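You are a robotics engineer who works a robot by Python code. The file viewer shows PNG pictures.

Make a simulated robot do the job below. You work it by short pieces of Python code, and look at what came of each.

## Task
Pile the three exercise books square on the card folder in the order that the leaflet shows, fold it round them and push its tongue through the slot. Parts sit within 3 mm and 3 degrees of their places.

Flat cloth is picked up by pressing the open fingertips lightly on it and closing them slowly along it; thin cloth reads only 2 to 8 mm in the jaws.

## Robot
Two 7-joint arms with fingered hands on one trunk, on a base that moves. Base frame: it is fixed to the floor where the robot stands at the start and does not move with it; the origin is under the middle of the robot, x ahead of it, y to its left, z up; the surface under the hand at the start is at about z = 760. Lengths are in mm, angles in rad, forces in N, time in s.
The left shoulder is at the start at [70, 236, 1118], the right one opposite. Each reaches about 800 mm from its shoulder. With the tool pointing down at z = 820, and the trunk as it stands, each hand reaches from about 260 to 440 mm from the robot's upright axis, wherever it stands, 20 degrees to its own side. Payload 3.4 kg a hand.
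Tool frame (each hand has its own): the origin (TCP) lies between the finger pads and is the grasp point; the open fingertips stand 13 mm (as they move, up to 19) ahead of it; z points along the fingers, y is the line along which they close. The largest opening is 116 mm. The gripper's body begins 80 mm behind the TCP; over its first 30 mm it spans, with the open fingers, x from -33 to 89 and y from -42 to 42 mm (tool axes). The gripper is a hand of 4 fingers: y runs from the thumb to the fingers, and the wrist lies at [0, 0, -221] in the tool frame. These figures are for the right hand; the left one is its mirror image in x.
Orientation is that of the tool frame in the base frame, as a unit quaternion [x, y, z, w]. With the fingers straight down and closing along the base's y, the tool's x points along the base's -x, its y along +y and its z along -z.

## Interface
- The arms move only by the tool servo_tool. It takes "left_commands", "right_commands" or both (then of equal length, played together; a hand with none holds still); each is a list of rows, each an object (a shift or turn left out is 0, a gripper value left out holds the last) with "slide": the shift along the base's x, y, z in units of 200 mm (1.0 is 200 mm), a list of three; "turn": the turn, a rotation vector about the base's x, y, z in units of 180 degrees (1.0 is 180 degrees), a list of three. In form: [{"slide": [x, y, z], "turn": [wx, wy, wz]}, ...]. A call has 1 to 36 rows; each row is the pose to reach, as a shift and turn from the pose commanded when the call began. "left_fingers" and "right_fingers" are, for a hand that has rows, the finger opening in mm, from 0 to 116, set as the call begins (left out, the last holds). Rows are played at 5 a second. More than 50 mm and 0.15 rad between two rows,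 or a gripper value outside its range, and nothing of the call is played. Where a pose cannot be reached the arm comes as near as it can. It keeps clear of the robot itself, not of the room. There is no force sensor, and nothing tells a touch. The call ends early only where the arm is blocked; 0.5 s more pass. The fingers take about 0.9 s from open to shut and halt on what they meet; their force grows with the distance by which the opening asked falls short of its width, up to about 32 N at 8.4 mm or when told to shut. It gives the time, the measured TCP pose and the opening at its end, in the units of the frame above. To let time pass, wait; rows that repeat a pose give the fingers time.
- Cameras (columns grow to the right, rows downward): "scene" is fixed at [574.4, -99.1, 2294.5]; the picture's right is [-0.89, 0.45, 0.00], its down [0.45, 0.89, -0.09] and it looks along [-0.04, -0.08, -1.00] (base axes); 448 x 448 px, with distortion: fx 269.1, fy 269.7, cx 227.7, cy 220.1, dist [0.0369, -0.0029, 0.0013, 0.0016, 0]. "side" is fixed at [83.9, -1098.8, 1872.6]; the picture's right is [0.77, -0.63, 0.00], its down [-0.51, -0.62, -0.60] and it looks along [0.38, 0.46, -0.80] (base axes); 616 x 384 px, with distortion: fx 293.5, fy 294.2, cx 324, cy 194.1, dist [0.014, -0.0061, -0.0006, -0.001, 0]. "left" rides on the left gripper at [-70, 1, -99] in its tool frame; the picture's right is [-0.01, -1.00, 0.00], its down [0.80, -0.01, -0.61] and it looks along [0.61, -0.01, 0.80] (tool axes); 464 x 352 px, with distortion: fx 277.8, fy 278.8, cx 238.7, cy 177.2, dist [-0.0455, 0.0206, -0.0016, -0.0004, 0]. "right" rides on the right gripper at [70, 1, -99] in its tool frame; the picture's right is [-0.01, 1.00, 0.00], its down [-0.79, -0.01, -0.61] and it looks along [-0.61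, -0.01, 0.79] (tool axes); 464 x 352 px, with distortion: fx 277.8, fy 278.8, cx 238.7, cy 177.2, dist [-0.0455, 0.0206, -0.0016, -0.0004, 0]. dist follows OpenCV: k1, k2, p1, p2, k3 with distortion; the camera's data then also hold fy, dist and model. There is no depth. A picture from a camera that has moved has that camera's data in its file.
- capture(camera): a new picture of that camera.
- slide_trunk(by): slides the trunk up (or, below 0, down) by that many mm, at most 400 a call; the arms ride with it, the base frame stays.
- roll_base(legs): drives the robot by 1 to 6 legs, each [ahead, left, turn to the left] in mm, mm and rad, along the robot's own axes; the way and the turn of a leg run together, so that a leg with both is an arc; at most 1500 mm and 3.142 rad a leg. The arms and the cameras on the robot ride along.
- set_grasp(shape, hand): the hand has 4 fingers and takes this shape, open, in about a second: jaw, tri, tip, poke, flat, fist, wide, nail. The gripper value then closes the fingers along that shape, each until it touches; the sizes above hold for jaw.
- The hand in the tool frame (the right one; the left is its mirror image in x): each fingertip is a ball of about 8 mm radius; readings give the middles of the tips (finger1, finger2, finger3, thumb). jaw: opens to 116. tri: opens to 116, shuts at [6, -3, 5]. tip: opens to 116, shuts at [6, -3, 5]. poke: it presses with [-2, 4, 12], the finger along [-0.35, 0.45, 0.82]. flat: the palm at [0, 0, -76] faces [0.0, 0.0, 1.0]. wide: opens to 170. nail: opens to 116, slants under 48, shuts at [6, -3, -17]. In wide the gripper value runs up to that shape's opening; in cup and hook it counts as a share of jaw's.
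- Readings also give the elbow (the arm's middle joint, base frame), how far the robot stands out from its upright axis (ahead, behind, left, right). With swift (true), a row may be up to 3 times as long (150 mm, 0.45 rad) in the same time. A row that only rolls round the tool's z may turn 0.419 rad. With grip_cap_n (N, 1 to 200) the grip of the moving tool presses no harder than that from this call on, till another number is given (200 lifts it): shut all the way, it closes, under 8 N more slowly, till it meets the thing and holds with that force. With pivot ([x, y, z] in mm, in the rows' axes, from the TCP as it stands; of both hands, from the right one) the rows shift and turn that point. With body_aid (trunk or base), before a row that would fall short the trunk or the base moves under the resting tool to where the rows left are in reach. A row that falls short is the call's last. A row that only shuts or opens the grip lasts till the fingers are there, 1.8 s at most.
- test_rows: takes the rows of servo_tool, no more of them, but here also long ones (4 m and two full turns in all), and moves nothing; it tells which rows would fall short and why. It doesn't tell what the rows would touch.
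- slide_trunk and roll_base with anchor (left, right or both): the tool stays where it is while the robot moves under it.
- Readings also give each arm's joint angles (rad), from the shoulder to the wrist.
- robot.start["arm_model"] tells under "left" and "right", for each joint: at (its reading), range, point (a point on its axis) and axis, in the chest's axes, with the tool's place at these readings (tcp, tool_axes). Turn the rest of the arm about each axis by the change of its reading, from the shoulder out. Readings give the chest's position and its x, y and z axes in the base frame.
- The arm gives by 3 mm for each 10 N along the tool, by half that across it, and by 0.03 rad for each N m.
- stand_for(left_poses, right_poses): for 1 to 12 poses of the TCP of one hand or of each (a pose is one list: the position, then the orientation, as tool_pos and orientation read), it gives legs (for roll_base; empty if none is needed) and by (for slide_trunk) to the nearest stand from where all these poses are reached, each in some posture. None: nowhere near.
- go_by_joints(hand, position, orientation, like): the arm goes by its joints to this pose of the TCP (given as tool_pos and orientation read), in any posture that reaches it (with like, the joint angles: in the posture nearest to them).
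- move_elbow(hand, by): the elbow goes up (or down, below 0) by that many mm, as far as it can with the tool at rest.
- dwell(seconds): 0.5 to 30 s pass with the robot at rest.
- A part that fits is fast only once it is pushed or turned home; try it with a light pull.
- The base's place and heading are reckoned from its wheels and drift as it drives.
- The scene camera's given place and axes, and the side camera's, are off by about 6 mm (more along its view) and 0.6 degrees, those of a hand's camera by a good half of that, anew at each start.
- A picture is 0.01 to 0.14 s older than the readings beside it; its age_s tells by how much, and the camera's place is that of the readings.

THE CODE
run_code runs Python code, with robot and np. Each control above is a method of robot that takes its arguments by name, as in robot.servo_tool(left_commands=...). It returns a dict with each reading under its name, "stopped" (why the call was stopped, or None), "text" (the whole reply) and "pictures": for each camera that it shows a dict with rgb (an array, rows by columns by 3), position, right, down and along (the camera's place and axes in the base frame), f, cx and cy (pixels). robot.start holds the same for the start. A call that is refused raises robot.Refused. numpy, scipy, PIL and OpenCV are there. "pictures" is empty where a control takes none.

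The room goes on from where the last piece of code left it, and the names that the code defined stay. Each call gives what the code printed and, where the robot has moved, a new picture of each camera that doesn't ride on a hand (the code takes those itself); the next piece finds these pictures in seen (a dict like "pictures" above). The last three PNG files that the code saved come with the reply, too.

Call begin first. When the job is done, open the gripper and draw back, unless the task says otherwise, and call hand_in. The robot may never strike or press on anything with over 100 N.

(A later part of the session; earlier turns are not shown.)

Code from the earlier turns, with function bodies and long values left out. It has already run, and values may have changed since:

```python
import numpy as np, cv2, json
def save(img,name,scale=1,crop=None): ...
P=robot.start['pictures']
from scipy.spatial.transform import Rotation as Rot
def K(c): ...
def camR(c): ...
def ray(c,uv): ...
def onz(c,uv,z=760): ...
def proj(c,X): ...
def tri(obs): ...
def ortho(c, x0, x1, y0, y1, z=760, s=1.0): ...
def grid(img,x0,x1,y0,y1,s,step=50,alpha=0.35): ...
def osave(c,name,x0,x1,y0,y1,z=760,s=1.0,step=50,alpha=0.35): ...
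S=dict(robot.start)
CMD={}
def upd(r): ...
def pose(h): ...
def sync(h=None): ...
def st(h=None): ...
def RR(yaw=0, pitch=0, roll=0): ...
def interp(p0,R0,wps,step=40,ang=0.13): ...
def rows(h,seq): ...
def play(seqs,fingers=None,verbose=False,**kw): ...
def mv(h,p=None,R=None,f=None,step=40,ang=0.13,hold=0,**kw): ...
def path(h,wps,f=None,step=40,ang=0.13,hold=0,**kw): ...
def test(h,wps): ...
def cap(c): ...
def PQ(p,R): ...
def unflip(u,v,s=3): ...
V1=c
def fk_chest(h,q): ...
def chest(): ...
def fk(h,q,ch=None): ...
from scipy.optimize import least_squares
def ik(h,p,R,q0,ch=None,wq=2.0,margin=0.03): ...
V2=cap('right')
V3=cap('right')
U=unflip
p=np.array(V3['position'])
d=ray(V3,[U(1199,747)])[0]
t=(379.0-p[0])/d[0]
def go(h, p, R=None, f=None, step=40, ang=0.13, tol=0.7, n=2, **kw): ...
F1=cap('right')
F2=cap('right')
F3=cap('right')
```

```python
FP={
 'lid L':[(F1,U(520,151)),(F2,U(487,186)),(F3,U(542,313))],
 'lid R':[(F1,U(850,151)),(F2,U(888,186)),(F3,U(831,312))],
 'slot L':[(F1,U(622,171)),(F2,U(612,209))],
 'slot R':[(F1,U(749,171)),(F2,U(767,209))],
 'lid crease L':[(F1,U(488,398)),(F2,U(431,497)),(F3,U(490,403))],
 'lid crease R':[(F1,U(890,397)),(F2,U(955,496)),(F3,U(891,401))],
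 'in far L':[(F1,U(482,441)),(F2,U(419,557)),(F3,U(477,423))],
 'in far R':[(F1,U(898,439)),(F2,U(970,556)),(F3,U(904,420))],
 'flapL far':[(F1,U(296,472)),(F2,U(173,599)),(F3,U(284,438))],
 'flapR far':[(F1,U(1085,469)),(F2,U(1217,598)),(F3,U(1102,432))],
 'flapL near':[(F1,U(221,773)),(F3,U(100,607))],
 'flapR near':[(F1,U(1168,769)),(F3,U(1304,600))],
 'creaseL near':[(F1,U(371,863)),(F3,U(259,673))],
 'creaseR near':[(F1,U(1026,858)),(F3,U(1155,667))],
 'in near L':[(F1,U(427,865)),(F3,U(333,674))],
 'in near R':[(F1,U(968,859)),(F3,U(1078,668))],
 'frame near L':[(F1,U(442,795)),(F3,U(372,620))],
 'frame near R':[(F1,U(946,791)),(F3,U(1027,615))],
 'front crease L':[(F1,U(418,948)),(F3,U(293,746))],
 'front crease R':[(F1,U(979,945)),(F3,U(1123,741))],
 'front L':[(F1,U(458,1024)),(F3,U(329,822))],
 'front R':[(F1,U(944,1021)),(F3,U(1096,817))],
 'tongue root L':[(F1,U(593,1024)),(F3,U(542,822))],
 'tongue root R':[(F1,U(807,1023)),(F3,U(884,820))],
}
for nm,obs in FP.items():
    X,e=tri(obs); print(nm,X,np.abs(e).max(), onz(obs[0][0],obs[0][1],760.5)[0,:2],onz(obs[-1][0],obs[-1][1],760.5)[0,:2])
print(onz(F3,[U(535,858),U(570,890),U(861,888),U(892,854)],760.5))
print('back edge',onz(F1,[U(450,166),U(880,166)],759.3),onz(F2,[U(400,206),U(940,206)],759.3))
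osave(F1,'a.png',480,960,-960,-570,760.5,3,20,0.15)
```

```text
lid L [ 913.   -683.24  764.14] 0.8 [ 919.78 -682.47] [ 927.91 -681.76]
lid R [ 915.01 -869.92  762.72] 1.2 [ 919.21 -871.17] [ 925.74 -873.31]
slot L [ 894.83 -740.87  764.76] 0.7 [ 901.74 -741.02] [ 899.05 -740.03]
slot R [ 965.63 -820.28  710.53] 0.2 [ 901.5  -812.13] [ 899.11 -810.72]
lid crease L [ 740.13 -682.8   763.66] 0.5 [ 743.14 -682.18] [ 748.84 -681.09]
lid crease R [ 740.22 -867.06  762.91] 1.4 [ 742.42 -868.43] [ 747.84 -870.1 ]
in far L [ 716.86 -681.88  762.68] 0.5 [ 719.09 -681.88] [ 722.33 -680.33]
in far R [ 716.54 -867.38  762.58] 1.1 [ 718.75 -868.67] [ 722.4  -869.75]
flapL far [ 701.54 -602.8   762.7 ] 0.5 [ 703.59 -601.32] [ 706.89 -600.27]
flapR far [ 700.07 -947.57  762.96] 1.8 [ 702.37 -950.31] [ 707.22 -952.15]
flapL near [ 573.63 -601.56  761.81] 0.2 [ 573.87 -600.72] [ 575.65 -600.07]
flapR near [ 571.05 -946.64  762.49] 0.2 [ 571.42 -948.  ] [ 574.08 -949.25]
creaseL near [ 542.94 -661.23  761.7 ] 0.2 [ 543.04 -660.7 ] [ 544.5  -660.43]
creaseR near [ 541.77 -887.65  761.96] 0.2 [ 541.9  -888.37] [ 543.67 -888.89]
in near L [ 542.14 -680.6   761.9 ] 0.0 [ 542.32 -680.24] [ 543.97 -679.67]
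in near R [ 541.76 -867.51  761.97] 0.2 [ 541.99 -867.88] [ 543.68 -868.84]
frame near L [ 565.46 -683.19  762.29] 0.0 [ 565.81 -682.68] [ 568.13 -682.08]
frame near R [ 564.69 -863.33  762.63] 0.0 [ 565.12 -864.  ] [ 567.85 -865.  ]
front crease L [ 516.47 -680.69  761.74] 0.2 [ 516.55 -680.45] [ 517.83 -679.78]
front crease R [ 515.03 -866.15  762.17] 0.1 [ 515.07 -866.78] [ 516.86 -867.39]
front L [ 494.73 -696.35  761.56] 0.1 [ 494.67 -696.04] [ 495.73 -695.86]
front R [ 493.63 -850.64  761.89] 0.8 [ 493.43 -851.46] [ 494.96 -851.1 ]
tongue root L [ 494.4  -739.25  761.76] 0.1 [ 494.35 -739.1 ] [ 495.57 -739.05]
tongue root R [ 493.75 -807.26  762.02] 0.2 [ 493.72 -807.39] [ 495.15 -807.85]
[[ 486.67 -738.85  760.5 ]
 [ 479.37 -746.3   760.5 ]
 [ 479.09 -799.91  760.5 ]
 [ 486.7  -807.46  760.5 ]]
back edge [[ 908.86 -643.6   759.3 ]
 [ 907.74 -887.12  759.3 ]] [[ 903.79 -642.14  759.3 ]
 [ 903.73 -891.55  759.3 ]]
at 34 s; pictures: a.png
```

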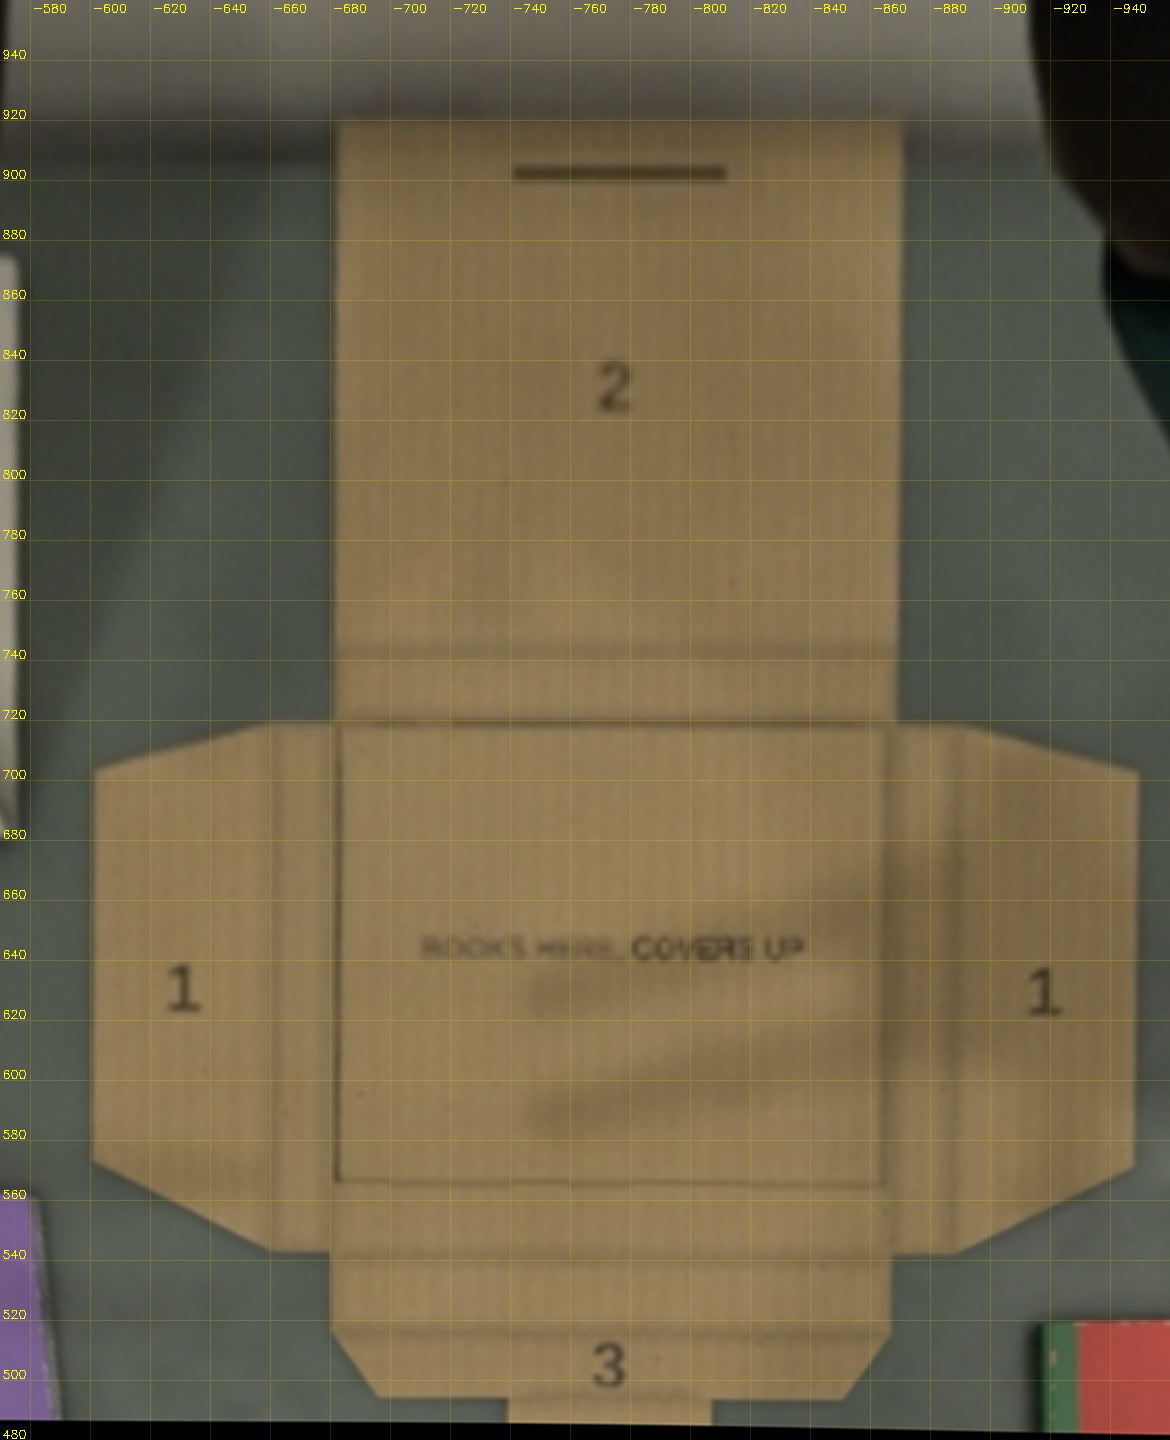

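```python
test('right',[([480,-780,900],RR(0,0)),([480,-780,900],RR(90,0))])
test('left',[([450,-450,980],RR(90,0)),([480,-600,920],RR(90,-45))])
```

```text
every row is in reach
right fingertips at the last pose, as now bent (base frame): [[385.0, -798.0, 914.0], [385.0, -760.0, 914.0], [573.0, -761.0, 914.0], [574.0, -799.0, 915.0]]
every row is in reach
left fingertips at the last pose, as now bent (base frame): [[414.0, -591.0, 903.0], [414.0, -618.0, 930.0], [546.0, -618.0, 930.0], [546.0, -591.0, 904.0]]
at 34 s; pictures: scene, side
```

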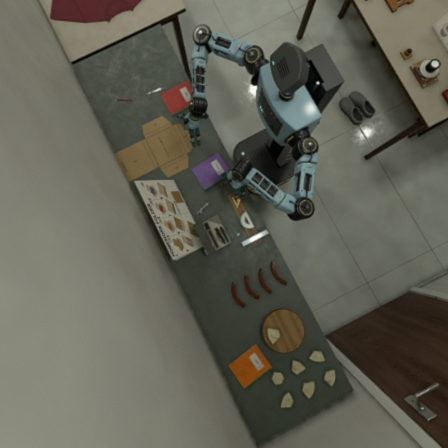

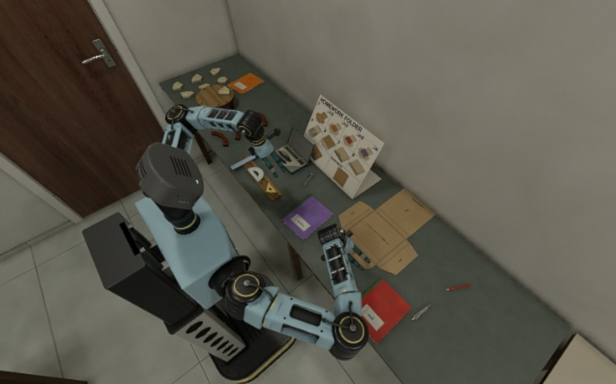

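```python
CAL={'right':[],'left':[]}
def snap(h):
    c=cap(h); p,R=pose(h); c['tp']=p; c['tR']=R.as_matrix(); c['hand']=h
    return c
for p,R in [([520,-765,900],RR(0,0)),([540,-800,900],RR(45,0)),([580,-830,900],RR(90,0)),([600,-830,860],RR(90,15)),([600,-800,940],RR(110,-10)),([560,-720,900],RR(-40,0)),([590,-700,900],RR(-80,0)),([560,-765,850],RR(0,0))]:
    go('right',p,R,n=0); st('right'); CAL['right'].append(snap('right'))
im=np.vstack([np.hstack([c['rgb'] for c in CAL['right'][i:i+4]]) for i in (0,4)])
save(im,'a.png')
```

```text
right [ 520.  -765.   902.1] x [-1.  0. -0.] y [0. 1. 0.] z [ 0. -0. -1.] w 170.0 q [ 1.45  0.81 -1.39  1.62  1.49 -1.67 -0.75] el [ 288.3 -965.7 1094.9]
t 35.1 base [1.4, -557.7, 0.02] chest [5.8, -555.4, 1116.5] out [563.0, 263.0, 525.0, 483.0]
right [ 539.4 -798.   901.6] x [-0.71 -0.71 -0.  ] y [-0.71  0.71  0.  ] z [ 0.  0. -1.] w 170.0 q [ 1.46  0.83 -1.4   1.51  1.49 -1.65 -1.67] el [ 279.8 -973.  1102.2]
t 37.1 base [1.4, -557.7, 0.02] chest [6.7, -556.3, 1119.9] out [626.0, 263.0, 525.0, 487.0]
right [ 578.9 -829.7  900.6] x [-0. -1. -0.] y [-1.  0.  0.] z [-0.  0. -1.] w 170.0 q [ 1.47  0.75 -1.41  1.25  1.48 -1.64 -2.63] el [ 298.9 -955.2 1107.9]
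t 39.0 base [1.4, -557.7, 0.02] chest [6.6, -556.5, 1123.6] out [678.0, 263.0, 525.0, 469.0]
right [ 600.5 -828.4  861.6] x [ 0.   -0.97 -0.26] y [-1. -0. -0.] z [ 0.    0.26 -0.97] w 170.0 q [ 1.35  0.73 -1.31  1.03  1.62 -1.5  -2.86] el [ 299.9 -948.5 1083.3]
t 40.1 base [1.4, -557.7, 0.02] chest [6.5, -556.6, 1123.6] out [699.0, 263.0, 525.0, 464.0]
right [ 601.7 -801.2  940.6] x [ 0.34 -0.92  0.18] y [-0.94 -0.34 -0.  ] z [ 0.06 -0.17 -0.98] w 170.0 q [ 1.57  0.59 -1.44  1.19  1.35 -1.73 -2.9 ] el [ 323.  -919.1 1126.9]
t 41.6 base [1.4, -557.7, 0.02] chest [6.5, -556.0, 1123.6] out [703.0, 263.0, 526.0, 432.0]
right [ 560.3 -720.4  902.3] x [-0.76  0.65 -0.01] y [ 0.65  0.76 -0.01] z [ 0.   -0.01 -1.  ] w 170.0 q [ 1.42  0.56 -1.32  1.35  1.4  -1.71 -0.09] el [ 321.4 -907.8 1088.2]
t 46.4 base [1.4, -557.7, 0.02] chest [6.5, -555.5, 1118.4] out [645.0, 263.0, 525.0, 431.0]
right [ 589.3 -697.6  901.8] x [-0.17  0.98 -0.  ] y [ 0.98  0.17 -0.01] z [-0.01 -0.   -1.  ] w 170.0 q [ 1.41  0.41 -1.29  1.13  1.34 -1.71  0.52] el [ 339.2 -871.1 1089. ]
t 48.1 base [1.4, -557.7, 0.02] chest [5.2, -555.1, 1122.7] out [692.0, 263.0, 526.0, 392.0]
right [ 559.7 -764.1  851.4] x [-1.  0. -0.] y [0. 1. 0.] z [ 0. -0. -1.] w 170.0 q [ 1.36  0.68 -1.39  1.38  1.4  -1.58 -0.87] el [ 304.4 -937.9 1074.3]
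t 50.8 base [1.4, -557.7, 0.02] chest [6.5, -555.5, 1120.2] out [603.0, 263.0, 525.0, 456.0]
at 51 s; pictures: scene, side, a.png
```

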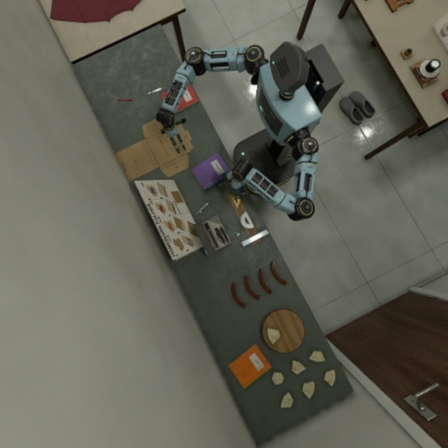

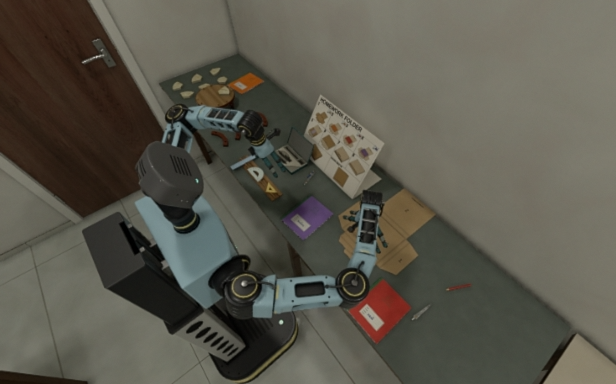

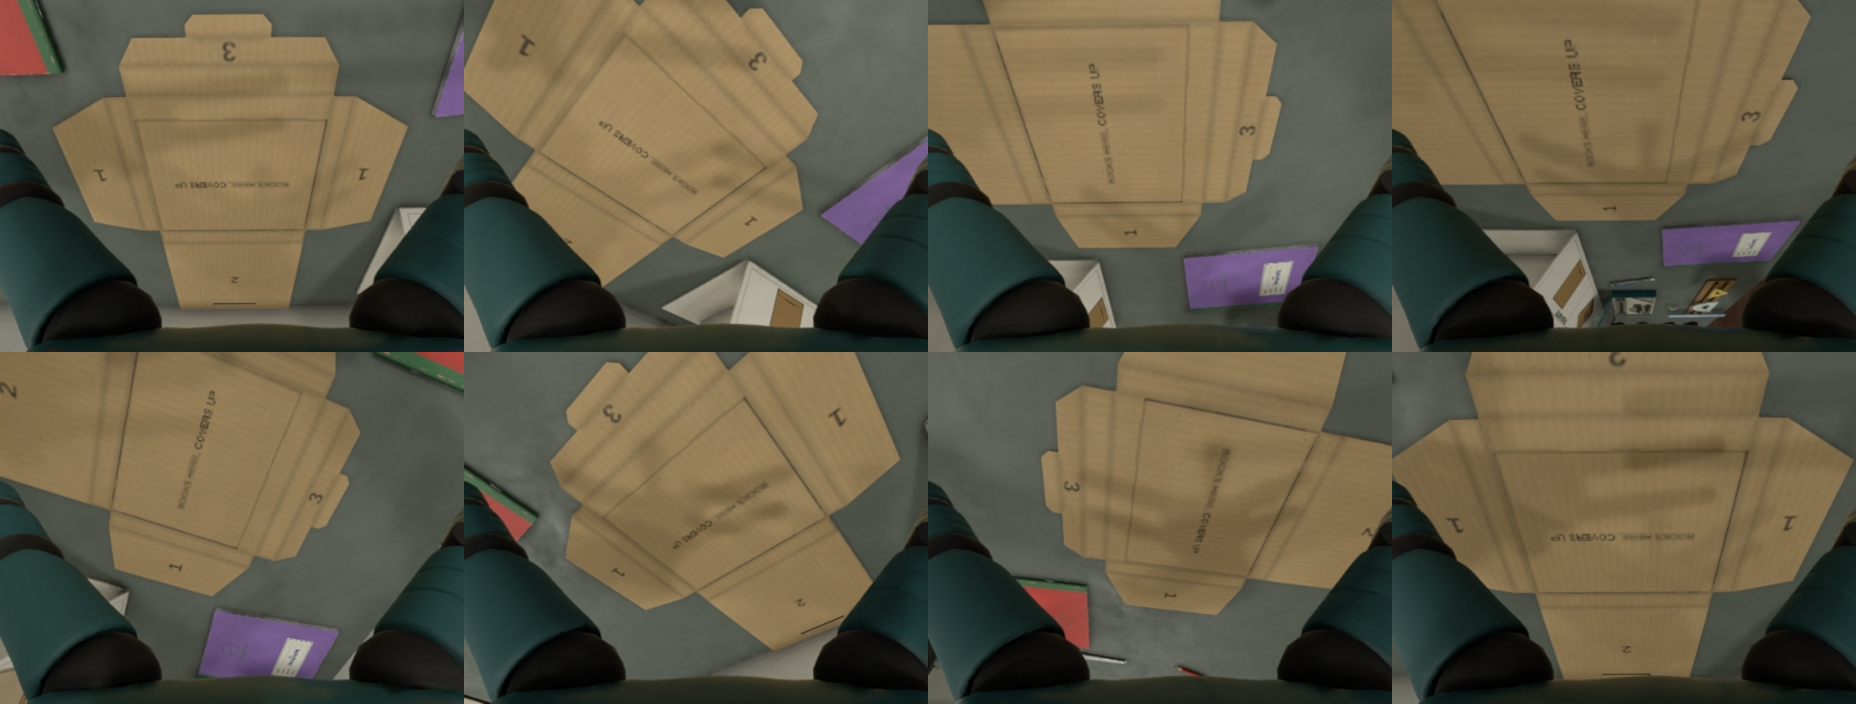

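```python
from scipy.ndimage import map_coordinates, gaussian_filter
CORR={'right':np.zeros(6),'left':np.zeros(6)}
def corr(c,k=None,h=None):
    if k is None: k=CORR[h or c['hand']]
    R=camR(c); R2=R@Rot.from_rotvec(k[3:]/1000).as_matrix()
    d=dict(c); d['position']=np.array(c['position'])+R@k[:3]; d['right'],d['down'],d['along']=R2.T
    return d
def outline(s):
    W,D,Lid,ws,fe,c1,c2,fw,ff,c3,tw,tl,c4=s
    half=[(Lid,W),(0,W),(0,W+ws),(-c1,W+fe),(-D+c2,W+fe),(-D,W+ws),(-D,W),(-D-fw,W),(-D-fw-ff,W-c3),(-D-fw-ff,tw),(-D-fw-ff-tl+c4,tw),(-D-fw-ff-tl,tw-c4)]
    return np.array(half+[(a,-b) for a,b in half[::-1]])
def f2w(pts,fp,z):
    pts=np.atleast_2d(pts); c,s=np.cos(fp[2]),np.sin(fp[2])
    return np.c_[fp[0]+c*pts[:,0]-s*pts[:,1],fp[1]+s*pts[:,0]+c*pts[:,1],np.broadcast_to(z,len(pts))]
SH=np.array([93.2,175,196.5,20.3,79.5,15.5,30,26,21.7,15.5,34,15,7.5])
def handmask(c):
    # wide-open fingers and palm
    m=np.ones((352,464),np.uint8)
    cv2.fillPoly(m,[np.array([(0,120),(30,135),(90,200),(145,265),(170,315),(340,315),(350,270),(380,230),(464,155),(464,352),(0,352)])],0)
    if c.get('hand')=='left': m=m[:,::-1].copy()
    return m
def edgepts(c,A,B,n,feat,rng=5,sign=1,minmag=4,mask=None,trim=2.0):
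    # find the edge near the 3D segment A-B; sign=+1: feat falls towards the left normal side
    L=np.linalg.norm(B-A); t=np.linspace(trim/L,1-trim/L,n)
    X=A+np.outer(t,B-A); uv=proj(c,X); uv2=proj(c,X+(B-A)/L*0.5)
    dep=(X-c['position'])@camR(c)
    tn=uv2-uv; tn/=np.linalg.norm(tn,axis=1)[:,None]; nn=np.c_[-tn[:,1],tn[:,0]]
    s=np.arange(-rng,rng+.01,0.25); out=[]
    for i in range(n):
        u,v=uv[i]
        if dep[i,2]<20 or np.hypot(dep[i,0],dep[i,1])>1.2*dep[i,2]: continue
        if not(rng+1<u<feat.shape[1]-rng-2 and rng+1<v<feat.shape[0]-rng-2): continue
        if mask is not None and not mask[int(v),int(u)]: continue
        pr=0
        for o in (-1,0,1):
            q=uv[i]+np.outer(s,nn[i])+o*tn[i]; pr=pr+map_coordinates(feat,[q[:,1],q[:,0]],order=1)/3
        g=np.gradient(gaussian_filter(pr,2),0.25)
        g=np.abs(g) if sign==0 else g*sign
        j=np.argmax(g)
        if j<2 or j>len(s)-3 or g[j]<minmag: continue
        den=g[j-1]-2*g[j]+g[j+1]; dj=0.5*(g[j-1]-g[j+1])/den if den<0 else 0
        out.append(uv[i]+(s[j]+dj*0.25)*nn[i])
    return np.array(out).reshape(-1,2)
def brown(c):
    a=c['rgb'].astype(float); return a[...,0]-0.3*a[...,2]
def lineres(c,uv,A,B):
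    # signed distance (px) of rays to the 3D line
    n=np.cross(A-c['position'],B-c['position']); n/=np.linalg.norm(n)
    return (uv@n)*c['f']
def collect(views,k,fp,z,sh,rng=5,segs=None):
    O=f2w(outline(sh),fp,z); obs=[]
    for vi,c0 in enumerate(views):
        c=corr(c0,k); ft=brown(c); m=handmask(c)
        for i in (range(len(O)) if segs is None else segs):
            A,B=O[i],O[(i+1)%len(O)]
            L=np.linalg.norm(B-A)
            e=edgepts(c,A,B,int(max(3,L/6)),ft,rng,0,5,m)
            if len(e):
                n=cv2.undistortPointsIter(e.reshape(-1,1,2),K(c),np.array(c['dist'],float),None,None,(3,40,1e-9)).reshape(-1,2)
                d=np.c_[n,np.ones(len(n))]; d/=np.linalg.norm(d,axis=1)[:,None]
                obs.append((vi,i,d))
    return obs
def calib(views,k,fp,z,sh,freesh=True,iters=3):
    nv=len(views); x=np.r_[k,fp[0],fp[1],fp[2]*1000,z,sh,np.zeros(6*nv)]
    for it in range(iters):
        obs=collect(views,x[:6],[x[6],x[7],x[8]/1000],x[9],x[10:23],6 if it==0 else 3.5)
        def res(x):
            O=f2w(outline(x[10:23]),[x[6],x[7],x[8]/1000],x[9]); r=[]
            cs=[corr(c,x[:6]+x[23+6*i:29+6*i]) for i,c in enumerate(views)]; Rs=[camR(c) for c in cs]
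            for vi,i,d in obs:
                r.append(lineres(cs[vi],d@Rs[vi].T,O[i],O[(i+1)%len(O)]))
            pv=x[23:].reshape(-1,6)/np.array([0.3,0.3,0.3,1.2,1.2,1.2])
            return np.r_[np.concatenate(r),pv.ravel(),x[:3]/4,x[3:6]/8,(x[10:23]-sh)*(0.1 if freesh else 30)]
        s=least_squares(res,x,loss='soft_l1',f_scale=0.7); x=s.x
        n=sum(len(o[2]) for o in obs); print(n,'rms',np.sqrt(np.mean(s.fun[:n]**2)),'med',np.median(np.abs(s.fun[:n])))
    print('k',x[:6],'fp',x[6:9],'z',x[9]); print('sh',x[10:23]); print(x[23:].reshape(-1,6))
    return x
for c in (F1,F2,F3,V1,V2,V3): c['hand']='right'
x=calib(CAL['right']+[F1,F2,F3],np.zeros(6),[716.7,-774.6,-0.003],762,SH)
```

```text
1694 rms 0.5934439101016852 med 0.0938212682273242
1717 rms 0.12119063757807311 med 0.07993379922764833
1732 rms 0.12173003269276597 med 0.08078537478007791
k [-3.75  1.48 -3.45  4.7   7.72 -1.77] fp [ 716.71 -775.57   -1.31] z 763.2743506079282
sh [ 93.52 176.08 198.71  20.19  79.98  15.71  29.93  26.35  22.18  16.06  34.    16.     7.03]
[[-0.07 -0.05  0.64  0.35 -0.2  -0.08]
 [ 0.12 -0.13 -0.05  0.36  0.52  0.51]
 [-0.24 -0.09  0.05  0.32 -4.18  0.61]
 [ 0.01 -0.03 -0.04 -0.21  0.35 -0.15]
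 [ 0.31  0.16 -0.17 -3.68  2.68  0.43]
 [ 0.22  0.08 -0.08 -0.13  1.75 -0.39]
 [-0.65 -0.58  0.04  1.04 -1.5  -1.43]
 [-0.06  0.11 -0.1   0.03 -0.46  0.36]
 [-0.02 -0.03  0.39  0.5   0.12 -0.31]
 [-0.13  0.6  -0.23 -0.61 -0.74 -0.37]
 [ 0.23  0.01  0.06 -0.38  0.42  0.28]]
at 51 s; pictures: none, as the robot has not moved
```

```python
CORR['right']=x[:6].copy(); SH=x[10:23].copy(); FP0=np.array([x[6],x[7],x[8]/1000]); ZC=x[9]
path('right',[([500,-780,900],RR(0,0)),([480,-780,900],RR(90,0))],hold=1)
r=upd(robot.set_grasp(shape='wide',hand='left'))
path('left',[([450,-450,1000],RR(90,0)),([480,-620,930],RR(90,-40))],hold=2)
st()
mv('right',f=150,hold=3); print(S['right_fingertips'],S['right_gripper_width'])
a=cap('left')
r=upd(robot.set_grasp(shape='nail',hand='right')); print(S['right_fingertips'],S['right_gripper_width'])
b=cap('left')
mv('right',f=40,hold=4); print(S['right_fingertips'],S['right_gripper_width'])
c=cap('left')
mv('right',f=15,hold=4); print(S['right_fingertips'],S['right_gripper_width'])
d=cap('left')
im=np.vstack([np.hstack([a['rgb'][::-1,::-1],b['rgb'][::-1,::-1]]),np.hstack([c['rgb'][::-1,::-1],d['rgb'][::-1,::-1]])])
save(im,'a.png',2)
```

```text
left [ 480.3 -622.6  930.5] x [-0.   -0.77  0.64] y [-1.  0.  0.] z [-0.   -0.64 -0.77] w 167.0 q [ 1.36  0.45 -1.37  1.63 -1.44  1.07  1.06] el [ 319.3 -220.9 1070.2]
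right [ 479.9 -780.6  900.4] x [-0. -1.  0.] y [-1.  0.  0.] z [-0. -0. -1.] w 170.0 q [ 1.41  0.95 -1.36  1.82  1.5  -1.67 -2.27] el [ 260.1 -994.8 1099. ]
t 59.4 base [1.4, -557.7, 0.02] chest [6.2, -555.7, 1119.7] out [581.0, 263.0, 396.0, 512.0]
[[18.8, 82.4, -5.8], [-18.8, 83.4, -6.4], [-18.4, -82.9, -6.6], [19.4, -82.9, -5.1]] 150.4
[[18.9, 66.7, 4.0], [-18.9, 67.5, 3.8], [-19.0, -66.4, 4.5], [19.3, -66.5, 5.1]] 115.2
[[18.7, 25.7, -15.7], [-19.3, 25.9, -16.9], [-18.5, -25.6, -16.4], [19.0, -26.1, -16.3]] 39.6
[[18.3, 14.5, -17.3], [-19.1, 14.7, -17.2], [-19.0, -15.1, -17.0], [19.5, -15.6, -17.3]] 14.4
at 67 s; pictures: scene, side, a.png
```

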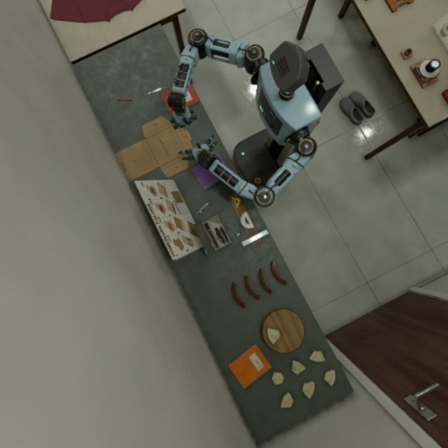

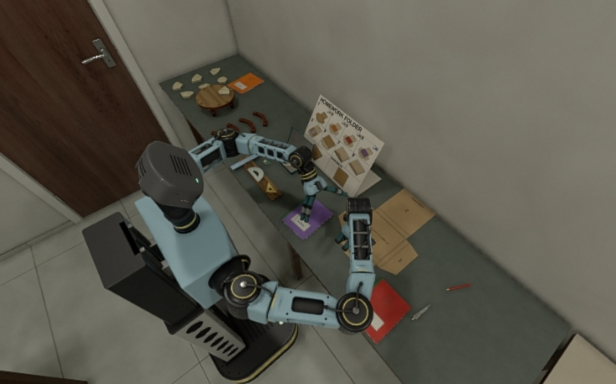

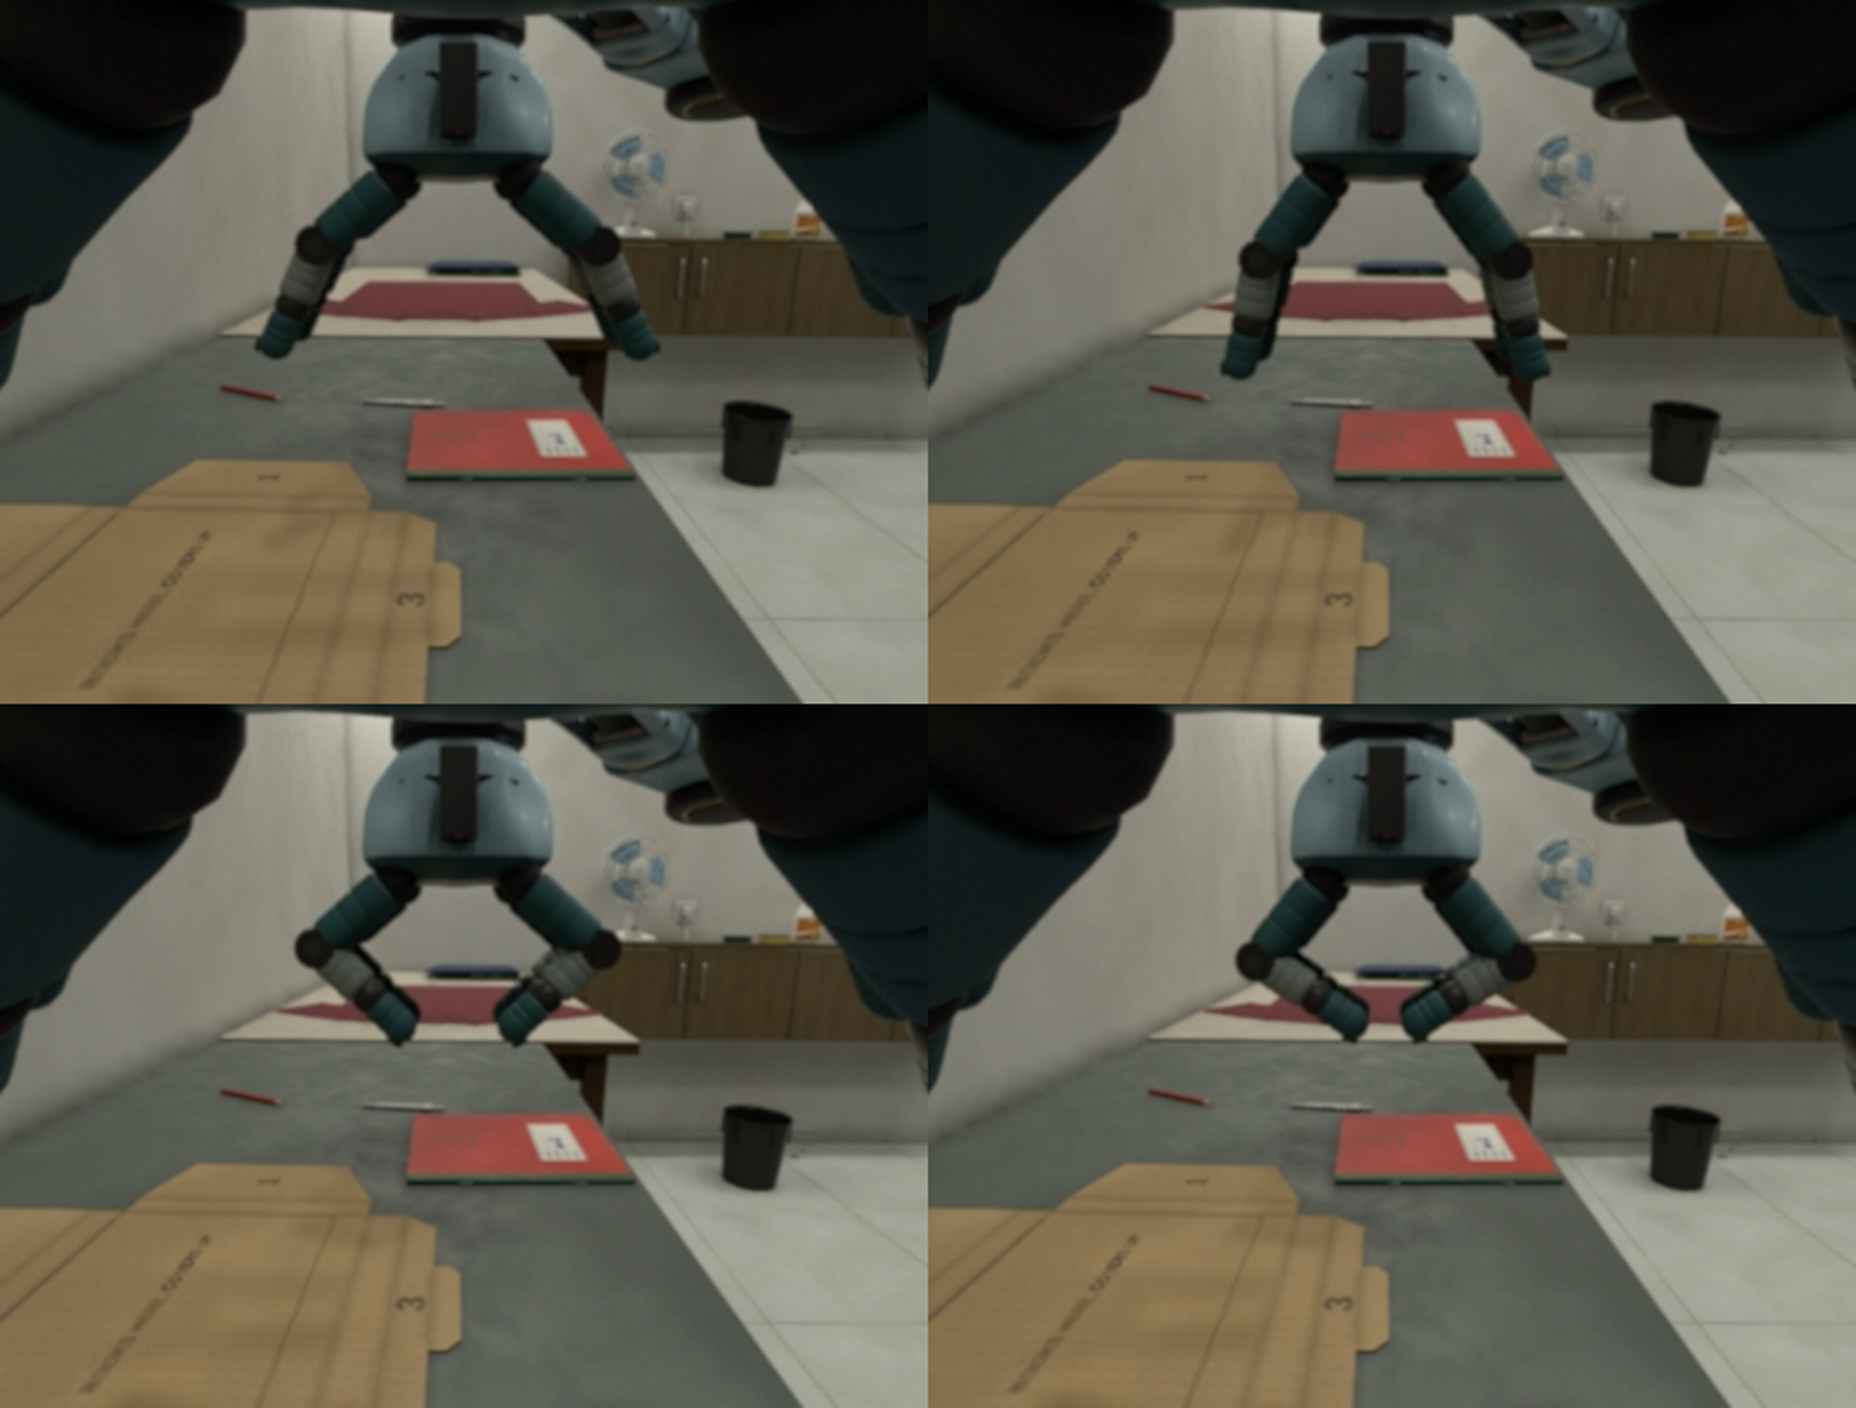

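```python
mv('left',[480,-705,900],RR(90,-45),hold=2,step=25)
st('left')
def capn(h,n=4):
    cs=[cap(h) for i in range(n)]
    c=cs[0]; c['rgb']=np.mean([q['rgb'].astype(float) for q in cs],0).round().astype(np.uint8)
    if h in('left','right'):
        p,R=pose(h); c['tp']=p; c['tR']=R.as_matrix(); c['hand']=h
    return c
def tips(h):
    p,R=pose(h); return p+R.apply(np.array(S[h+'_fingertips']))
def gam(img,g=0.55): return (255*(img/255.)**g).astype(np.uint8)
N1=capn('left'); T1=tips('right'); print(T1,proj(N1,T1))
mv('right',f=46,hold=4); print(S['right_fingertips'],S['right_gripper_width'])
N2=capn('left'); T2=tips('right'); print(T2,proj(N2,T2))
u,v=proj(N1,T1).mean(0).astype(int)
save(gam(N1['rgb'][v-50:v+70,u-110:u+110][::-1,::-1]),'a.png',7)
save(gam(N2['rgb'][v-50:v+70,u-110:u+110][::-1,::-1]),'b.png',7)
c=capn('right'); save(gam(c['rgb']),'c.png',3)
```

```text
left [ 479.4 -708.1  900.9] x [ 0.   -0.71  0.7 ] y [-1.  0.  0.] z [-0.   -0.7  -0.71] w 167.0 q [ 1.29  0.22 -1.4   1.44 -1.51  0.93  1.06] el [ 332.8 -281.6 1049.3]
t 68.7 base [1.4, -557.7, 0.02] chest [6.2, -555.9, 1119.7] out [579.0, 263.0, 332.0, 512.0]
[[ 465.05 -797.46  918.09]
 [ 464.9  -760.05  917.94]
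 [ 494.7  -760.2   917.61]
 [ 495.15 -798.7   917.96]] [[219.26 209.75]
 [215.05 208.06]
 [263.81 207.96]
 [259.56 209.98]]
[[19.0, 28.7, -13.6], [-19.2, 28.0, -14.4], [-19.3, -27.9, -13.5], [19.9, -28.1, -14.0]] 45.8
[[ 450.85 -798.26  914.46]
 [ 451.61 -760.06  915.26]
 [ 507.5  -760.04  914.04]
 [ 507.65 -799.24  914.54]] [[200.38 204.46]
 [193.36 203.13]
 [284.57 201.94]
 [276.   205.29]]
at 70 s; pictures: scene, side, a.png, b.png, c.png
```

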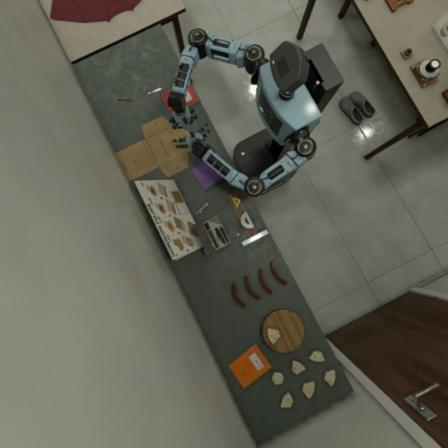

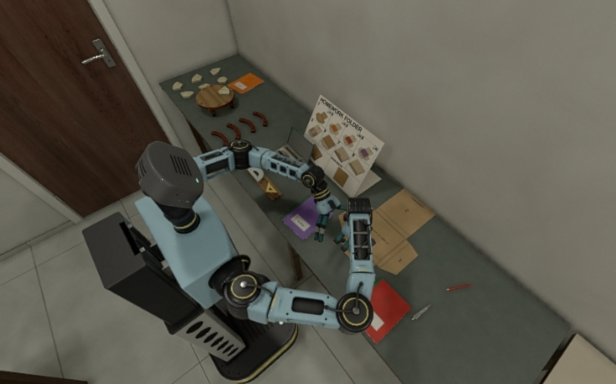

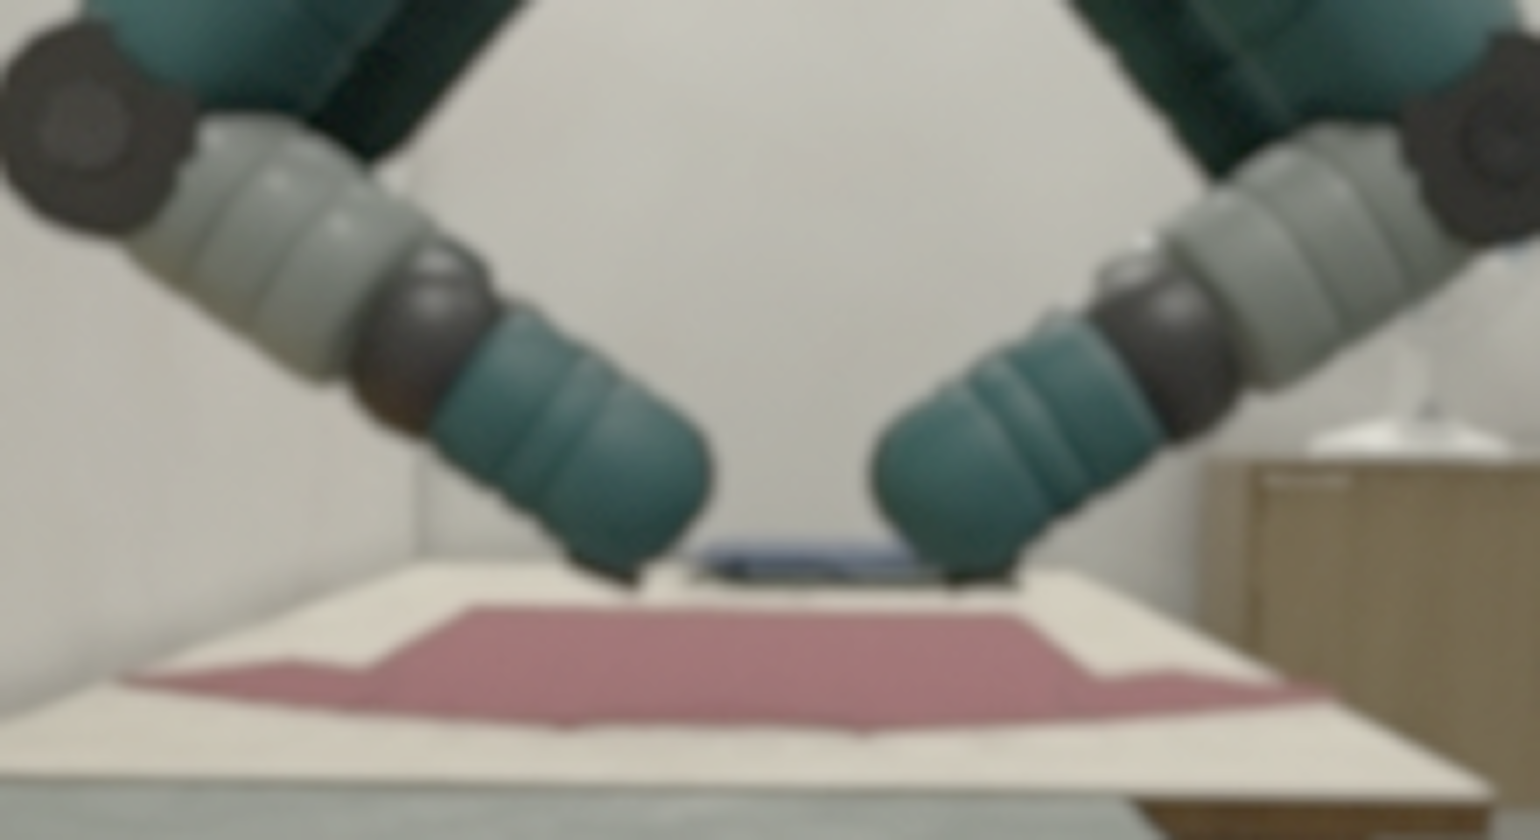

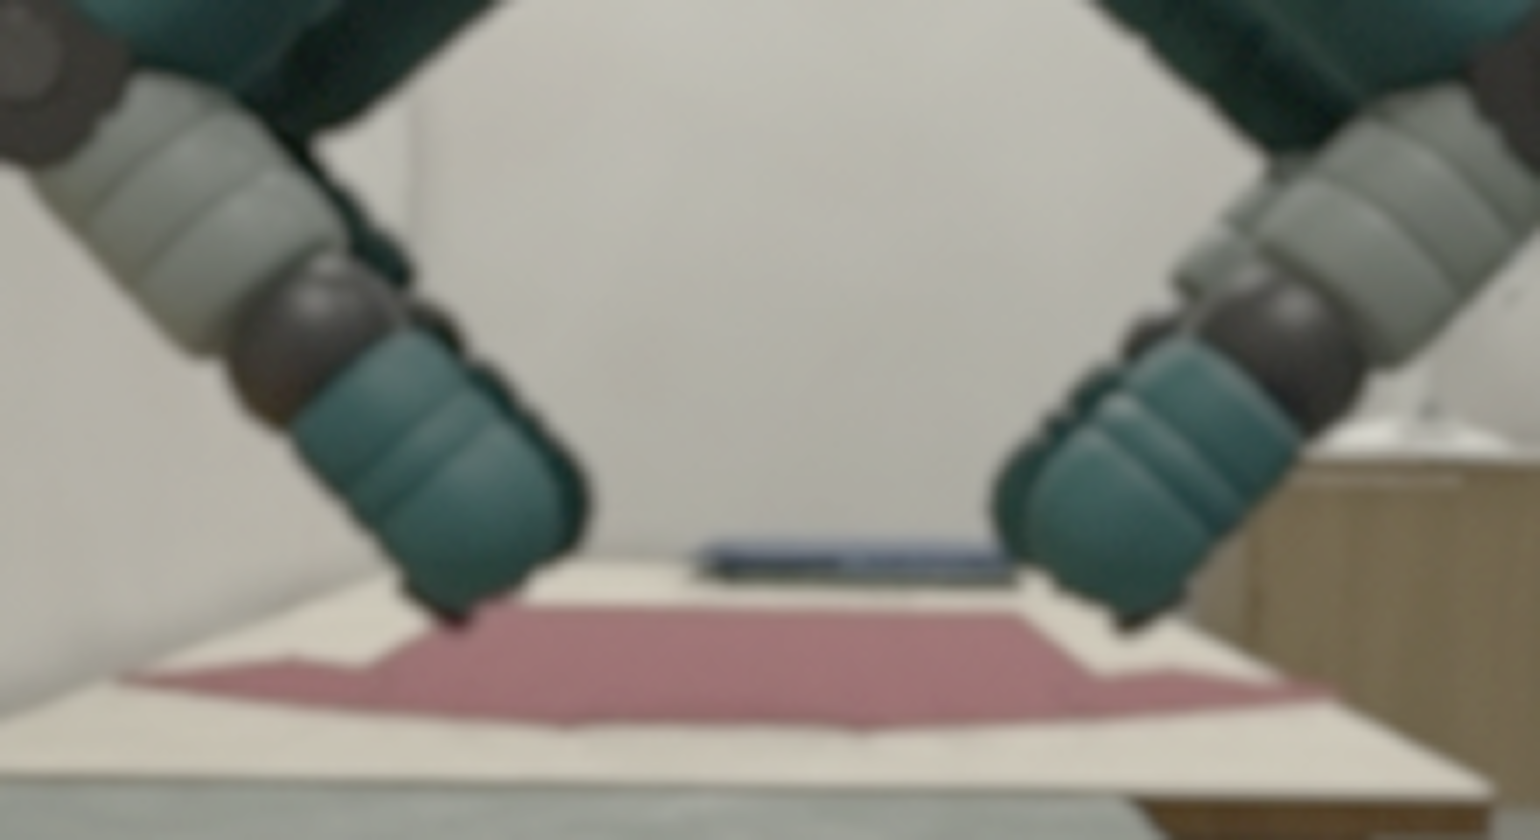

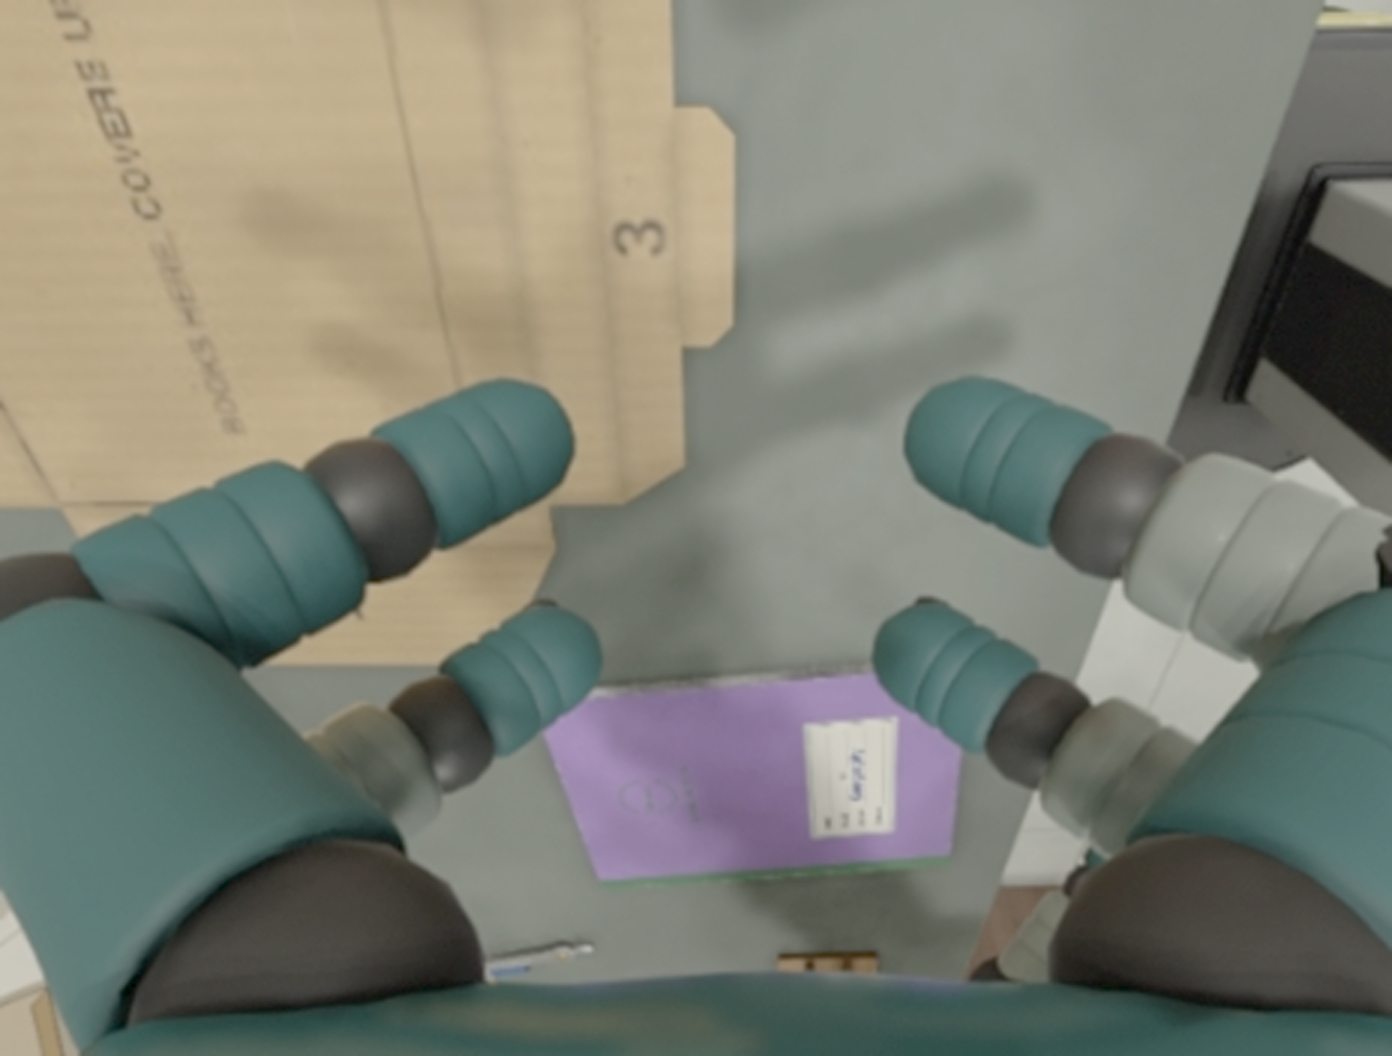

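```python
print('door',onz(P['scene'],[(327,338),(410,288)],0))
print('legs',onz(P['side'],[(298,279),(211,163)],0))
path('left',[([470,-560,950],RR(90,-20)),([450,-450,980],RR(120,0))],hold=1)
r=upd(robot.set_grasp(shape='wide',hand='right'))
path('right',[([440,-860,960],RR(45,0))],hold=1)
r=upd(robot.roll_base(legs=[[0,-330,-0.02]])); sync(); st()
test('left',[([520,-765,900],RR(180,0))])
```

```text
door [[ 194.32  943.82    0.  ]
 [-601.53  891.8     0.  ]]
legs [[ 395.52 -448.79    0.  ]
 [ 421.48  849.31    0.  ]]
left [ 454.7 -797.6  978.8] x [ 0.48 -0.88 -0.01] y [-0.88 -0.48 -0.  ] z [-0.    0.01 -1.  ] w 167.0 q [ 1.73  0.6  -1.52  1.78 -1.41  1.68  1.7 ] el [ 312.7 -527.5 1162.4]
right [  436.  -1204.3   960.1] x [-0.72 -0.7  -0.  ] y [-0.7   0.72 -0.  ] z [ 0.  0. -1.] w 166.4 q [ 1.46  1.24 -1.26  1.96  1.61 -1.78 -1.61] el [  190.1 -1379.7  1118.1]
t 78.4 base [3.5, -890.3, -0.001] chest [9.4, -894.6, 1122.3] out [554.0, 263.0, 426.0, 556.0]
every row is in reach
left fingertips at the last pose, as now bent (base frame): [[501.0, -858.0, 913.0], [539.0, -858.0, 913.0], [539.0, -670.0, 913.0], [501.0, -672.0, 912.0]]
at 78 s; pictures: scene, side
```

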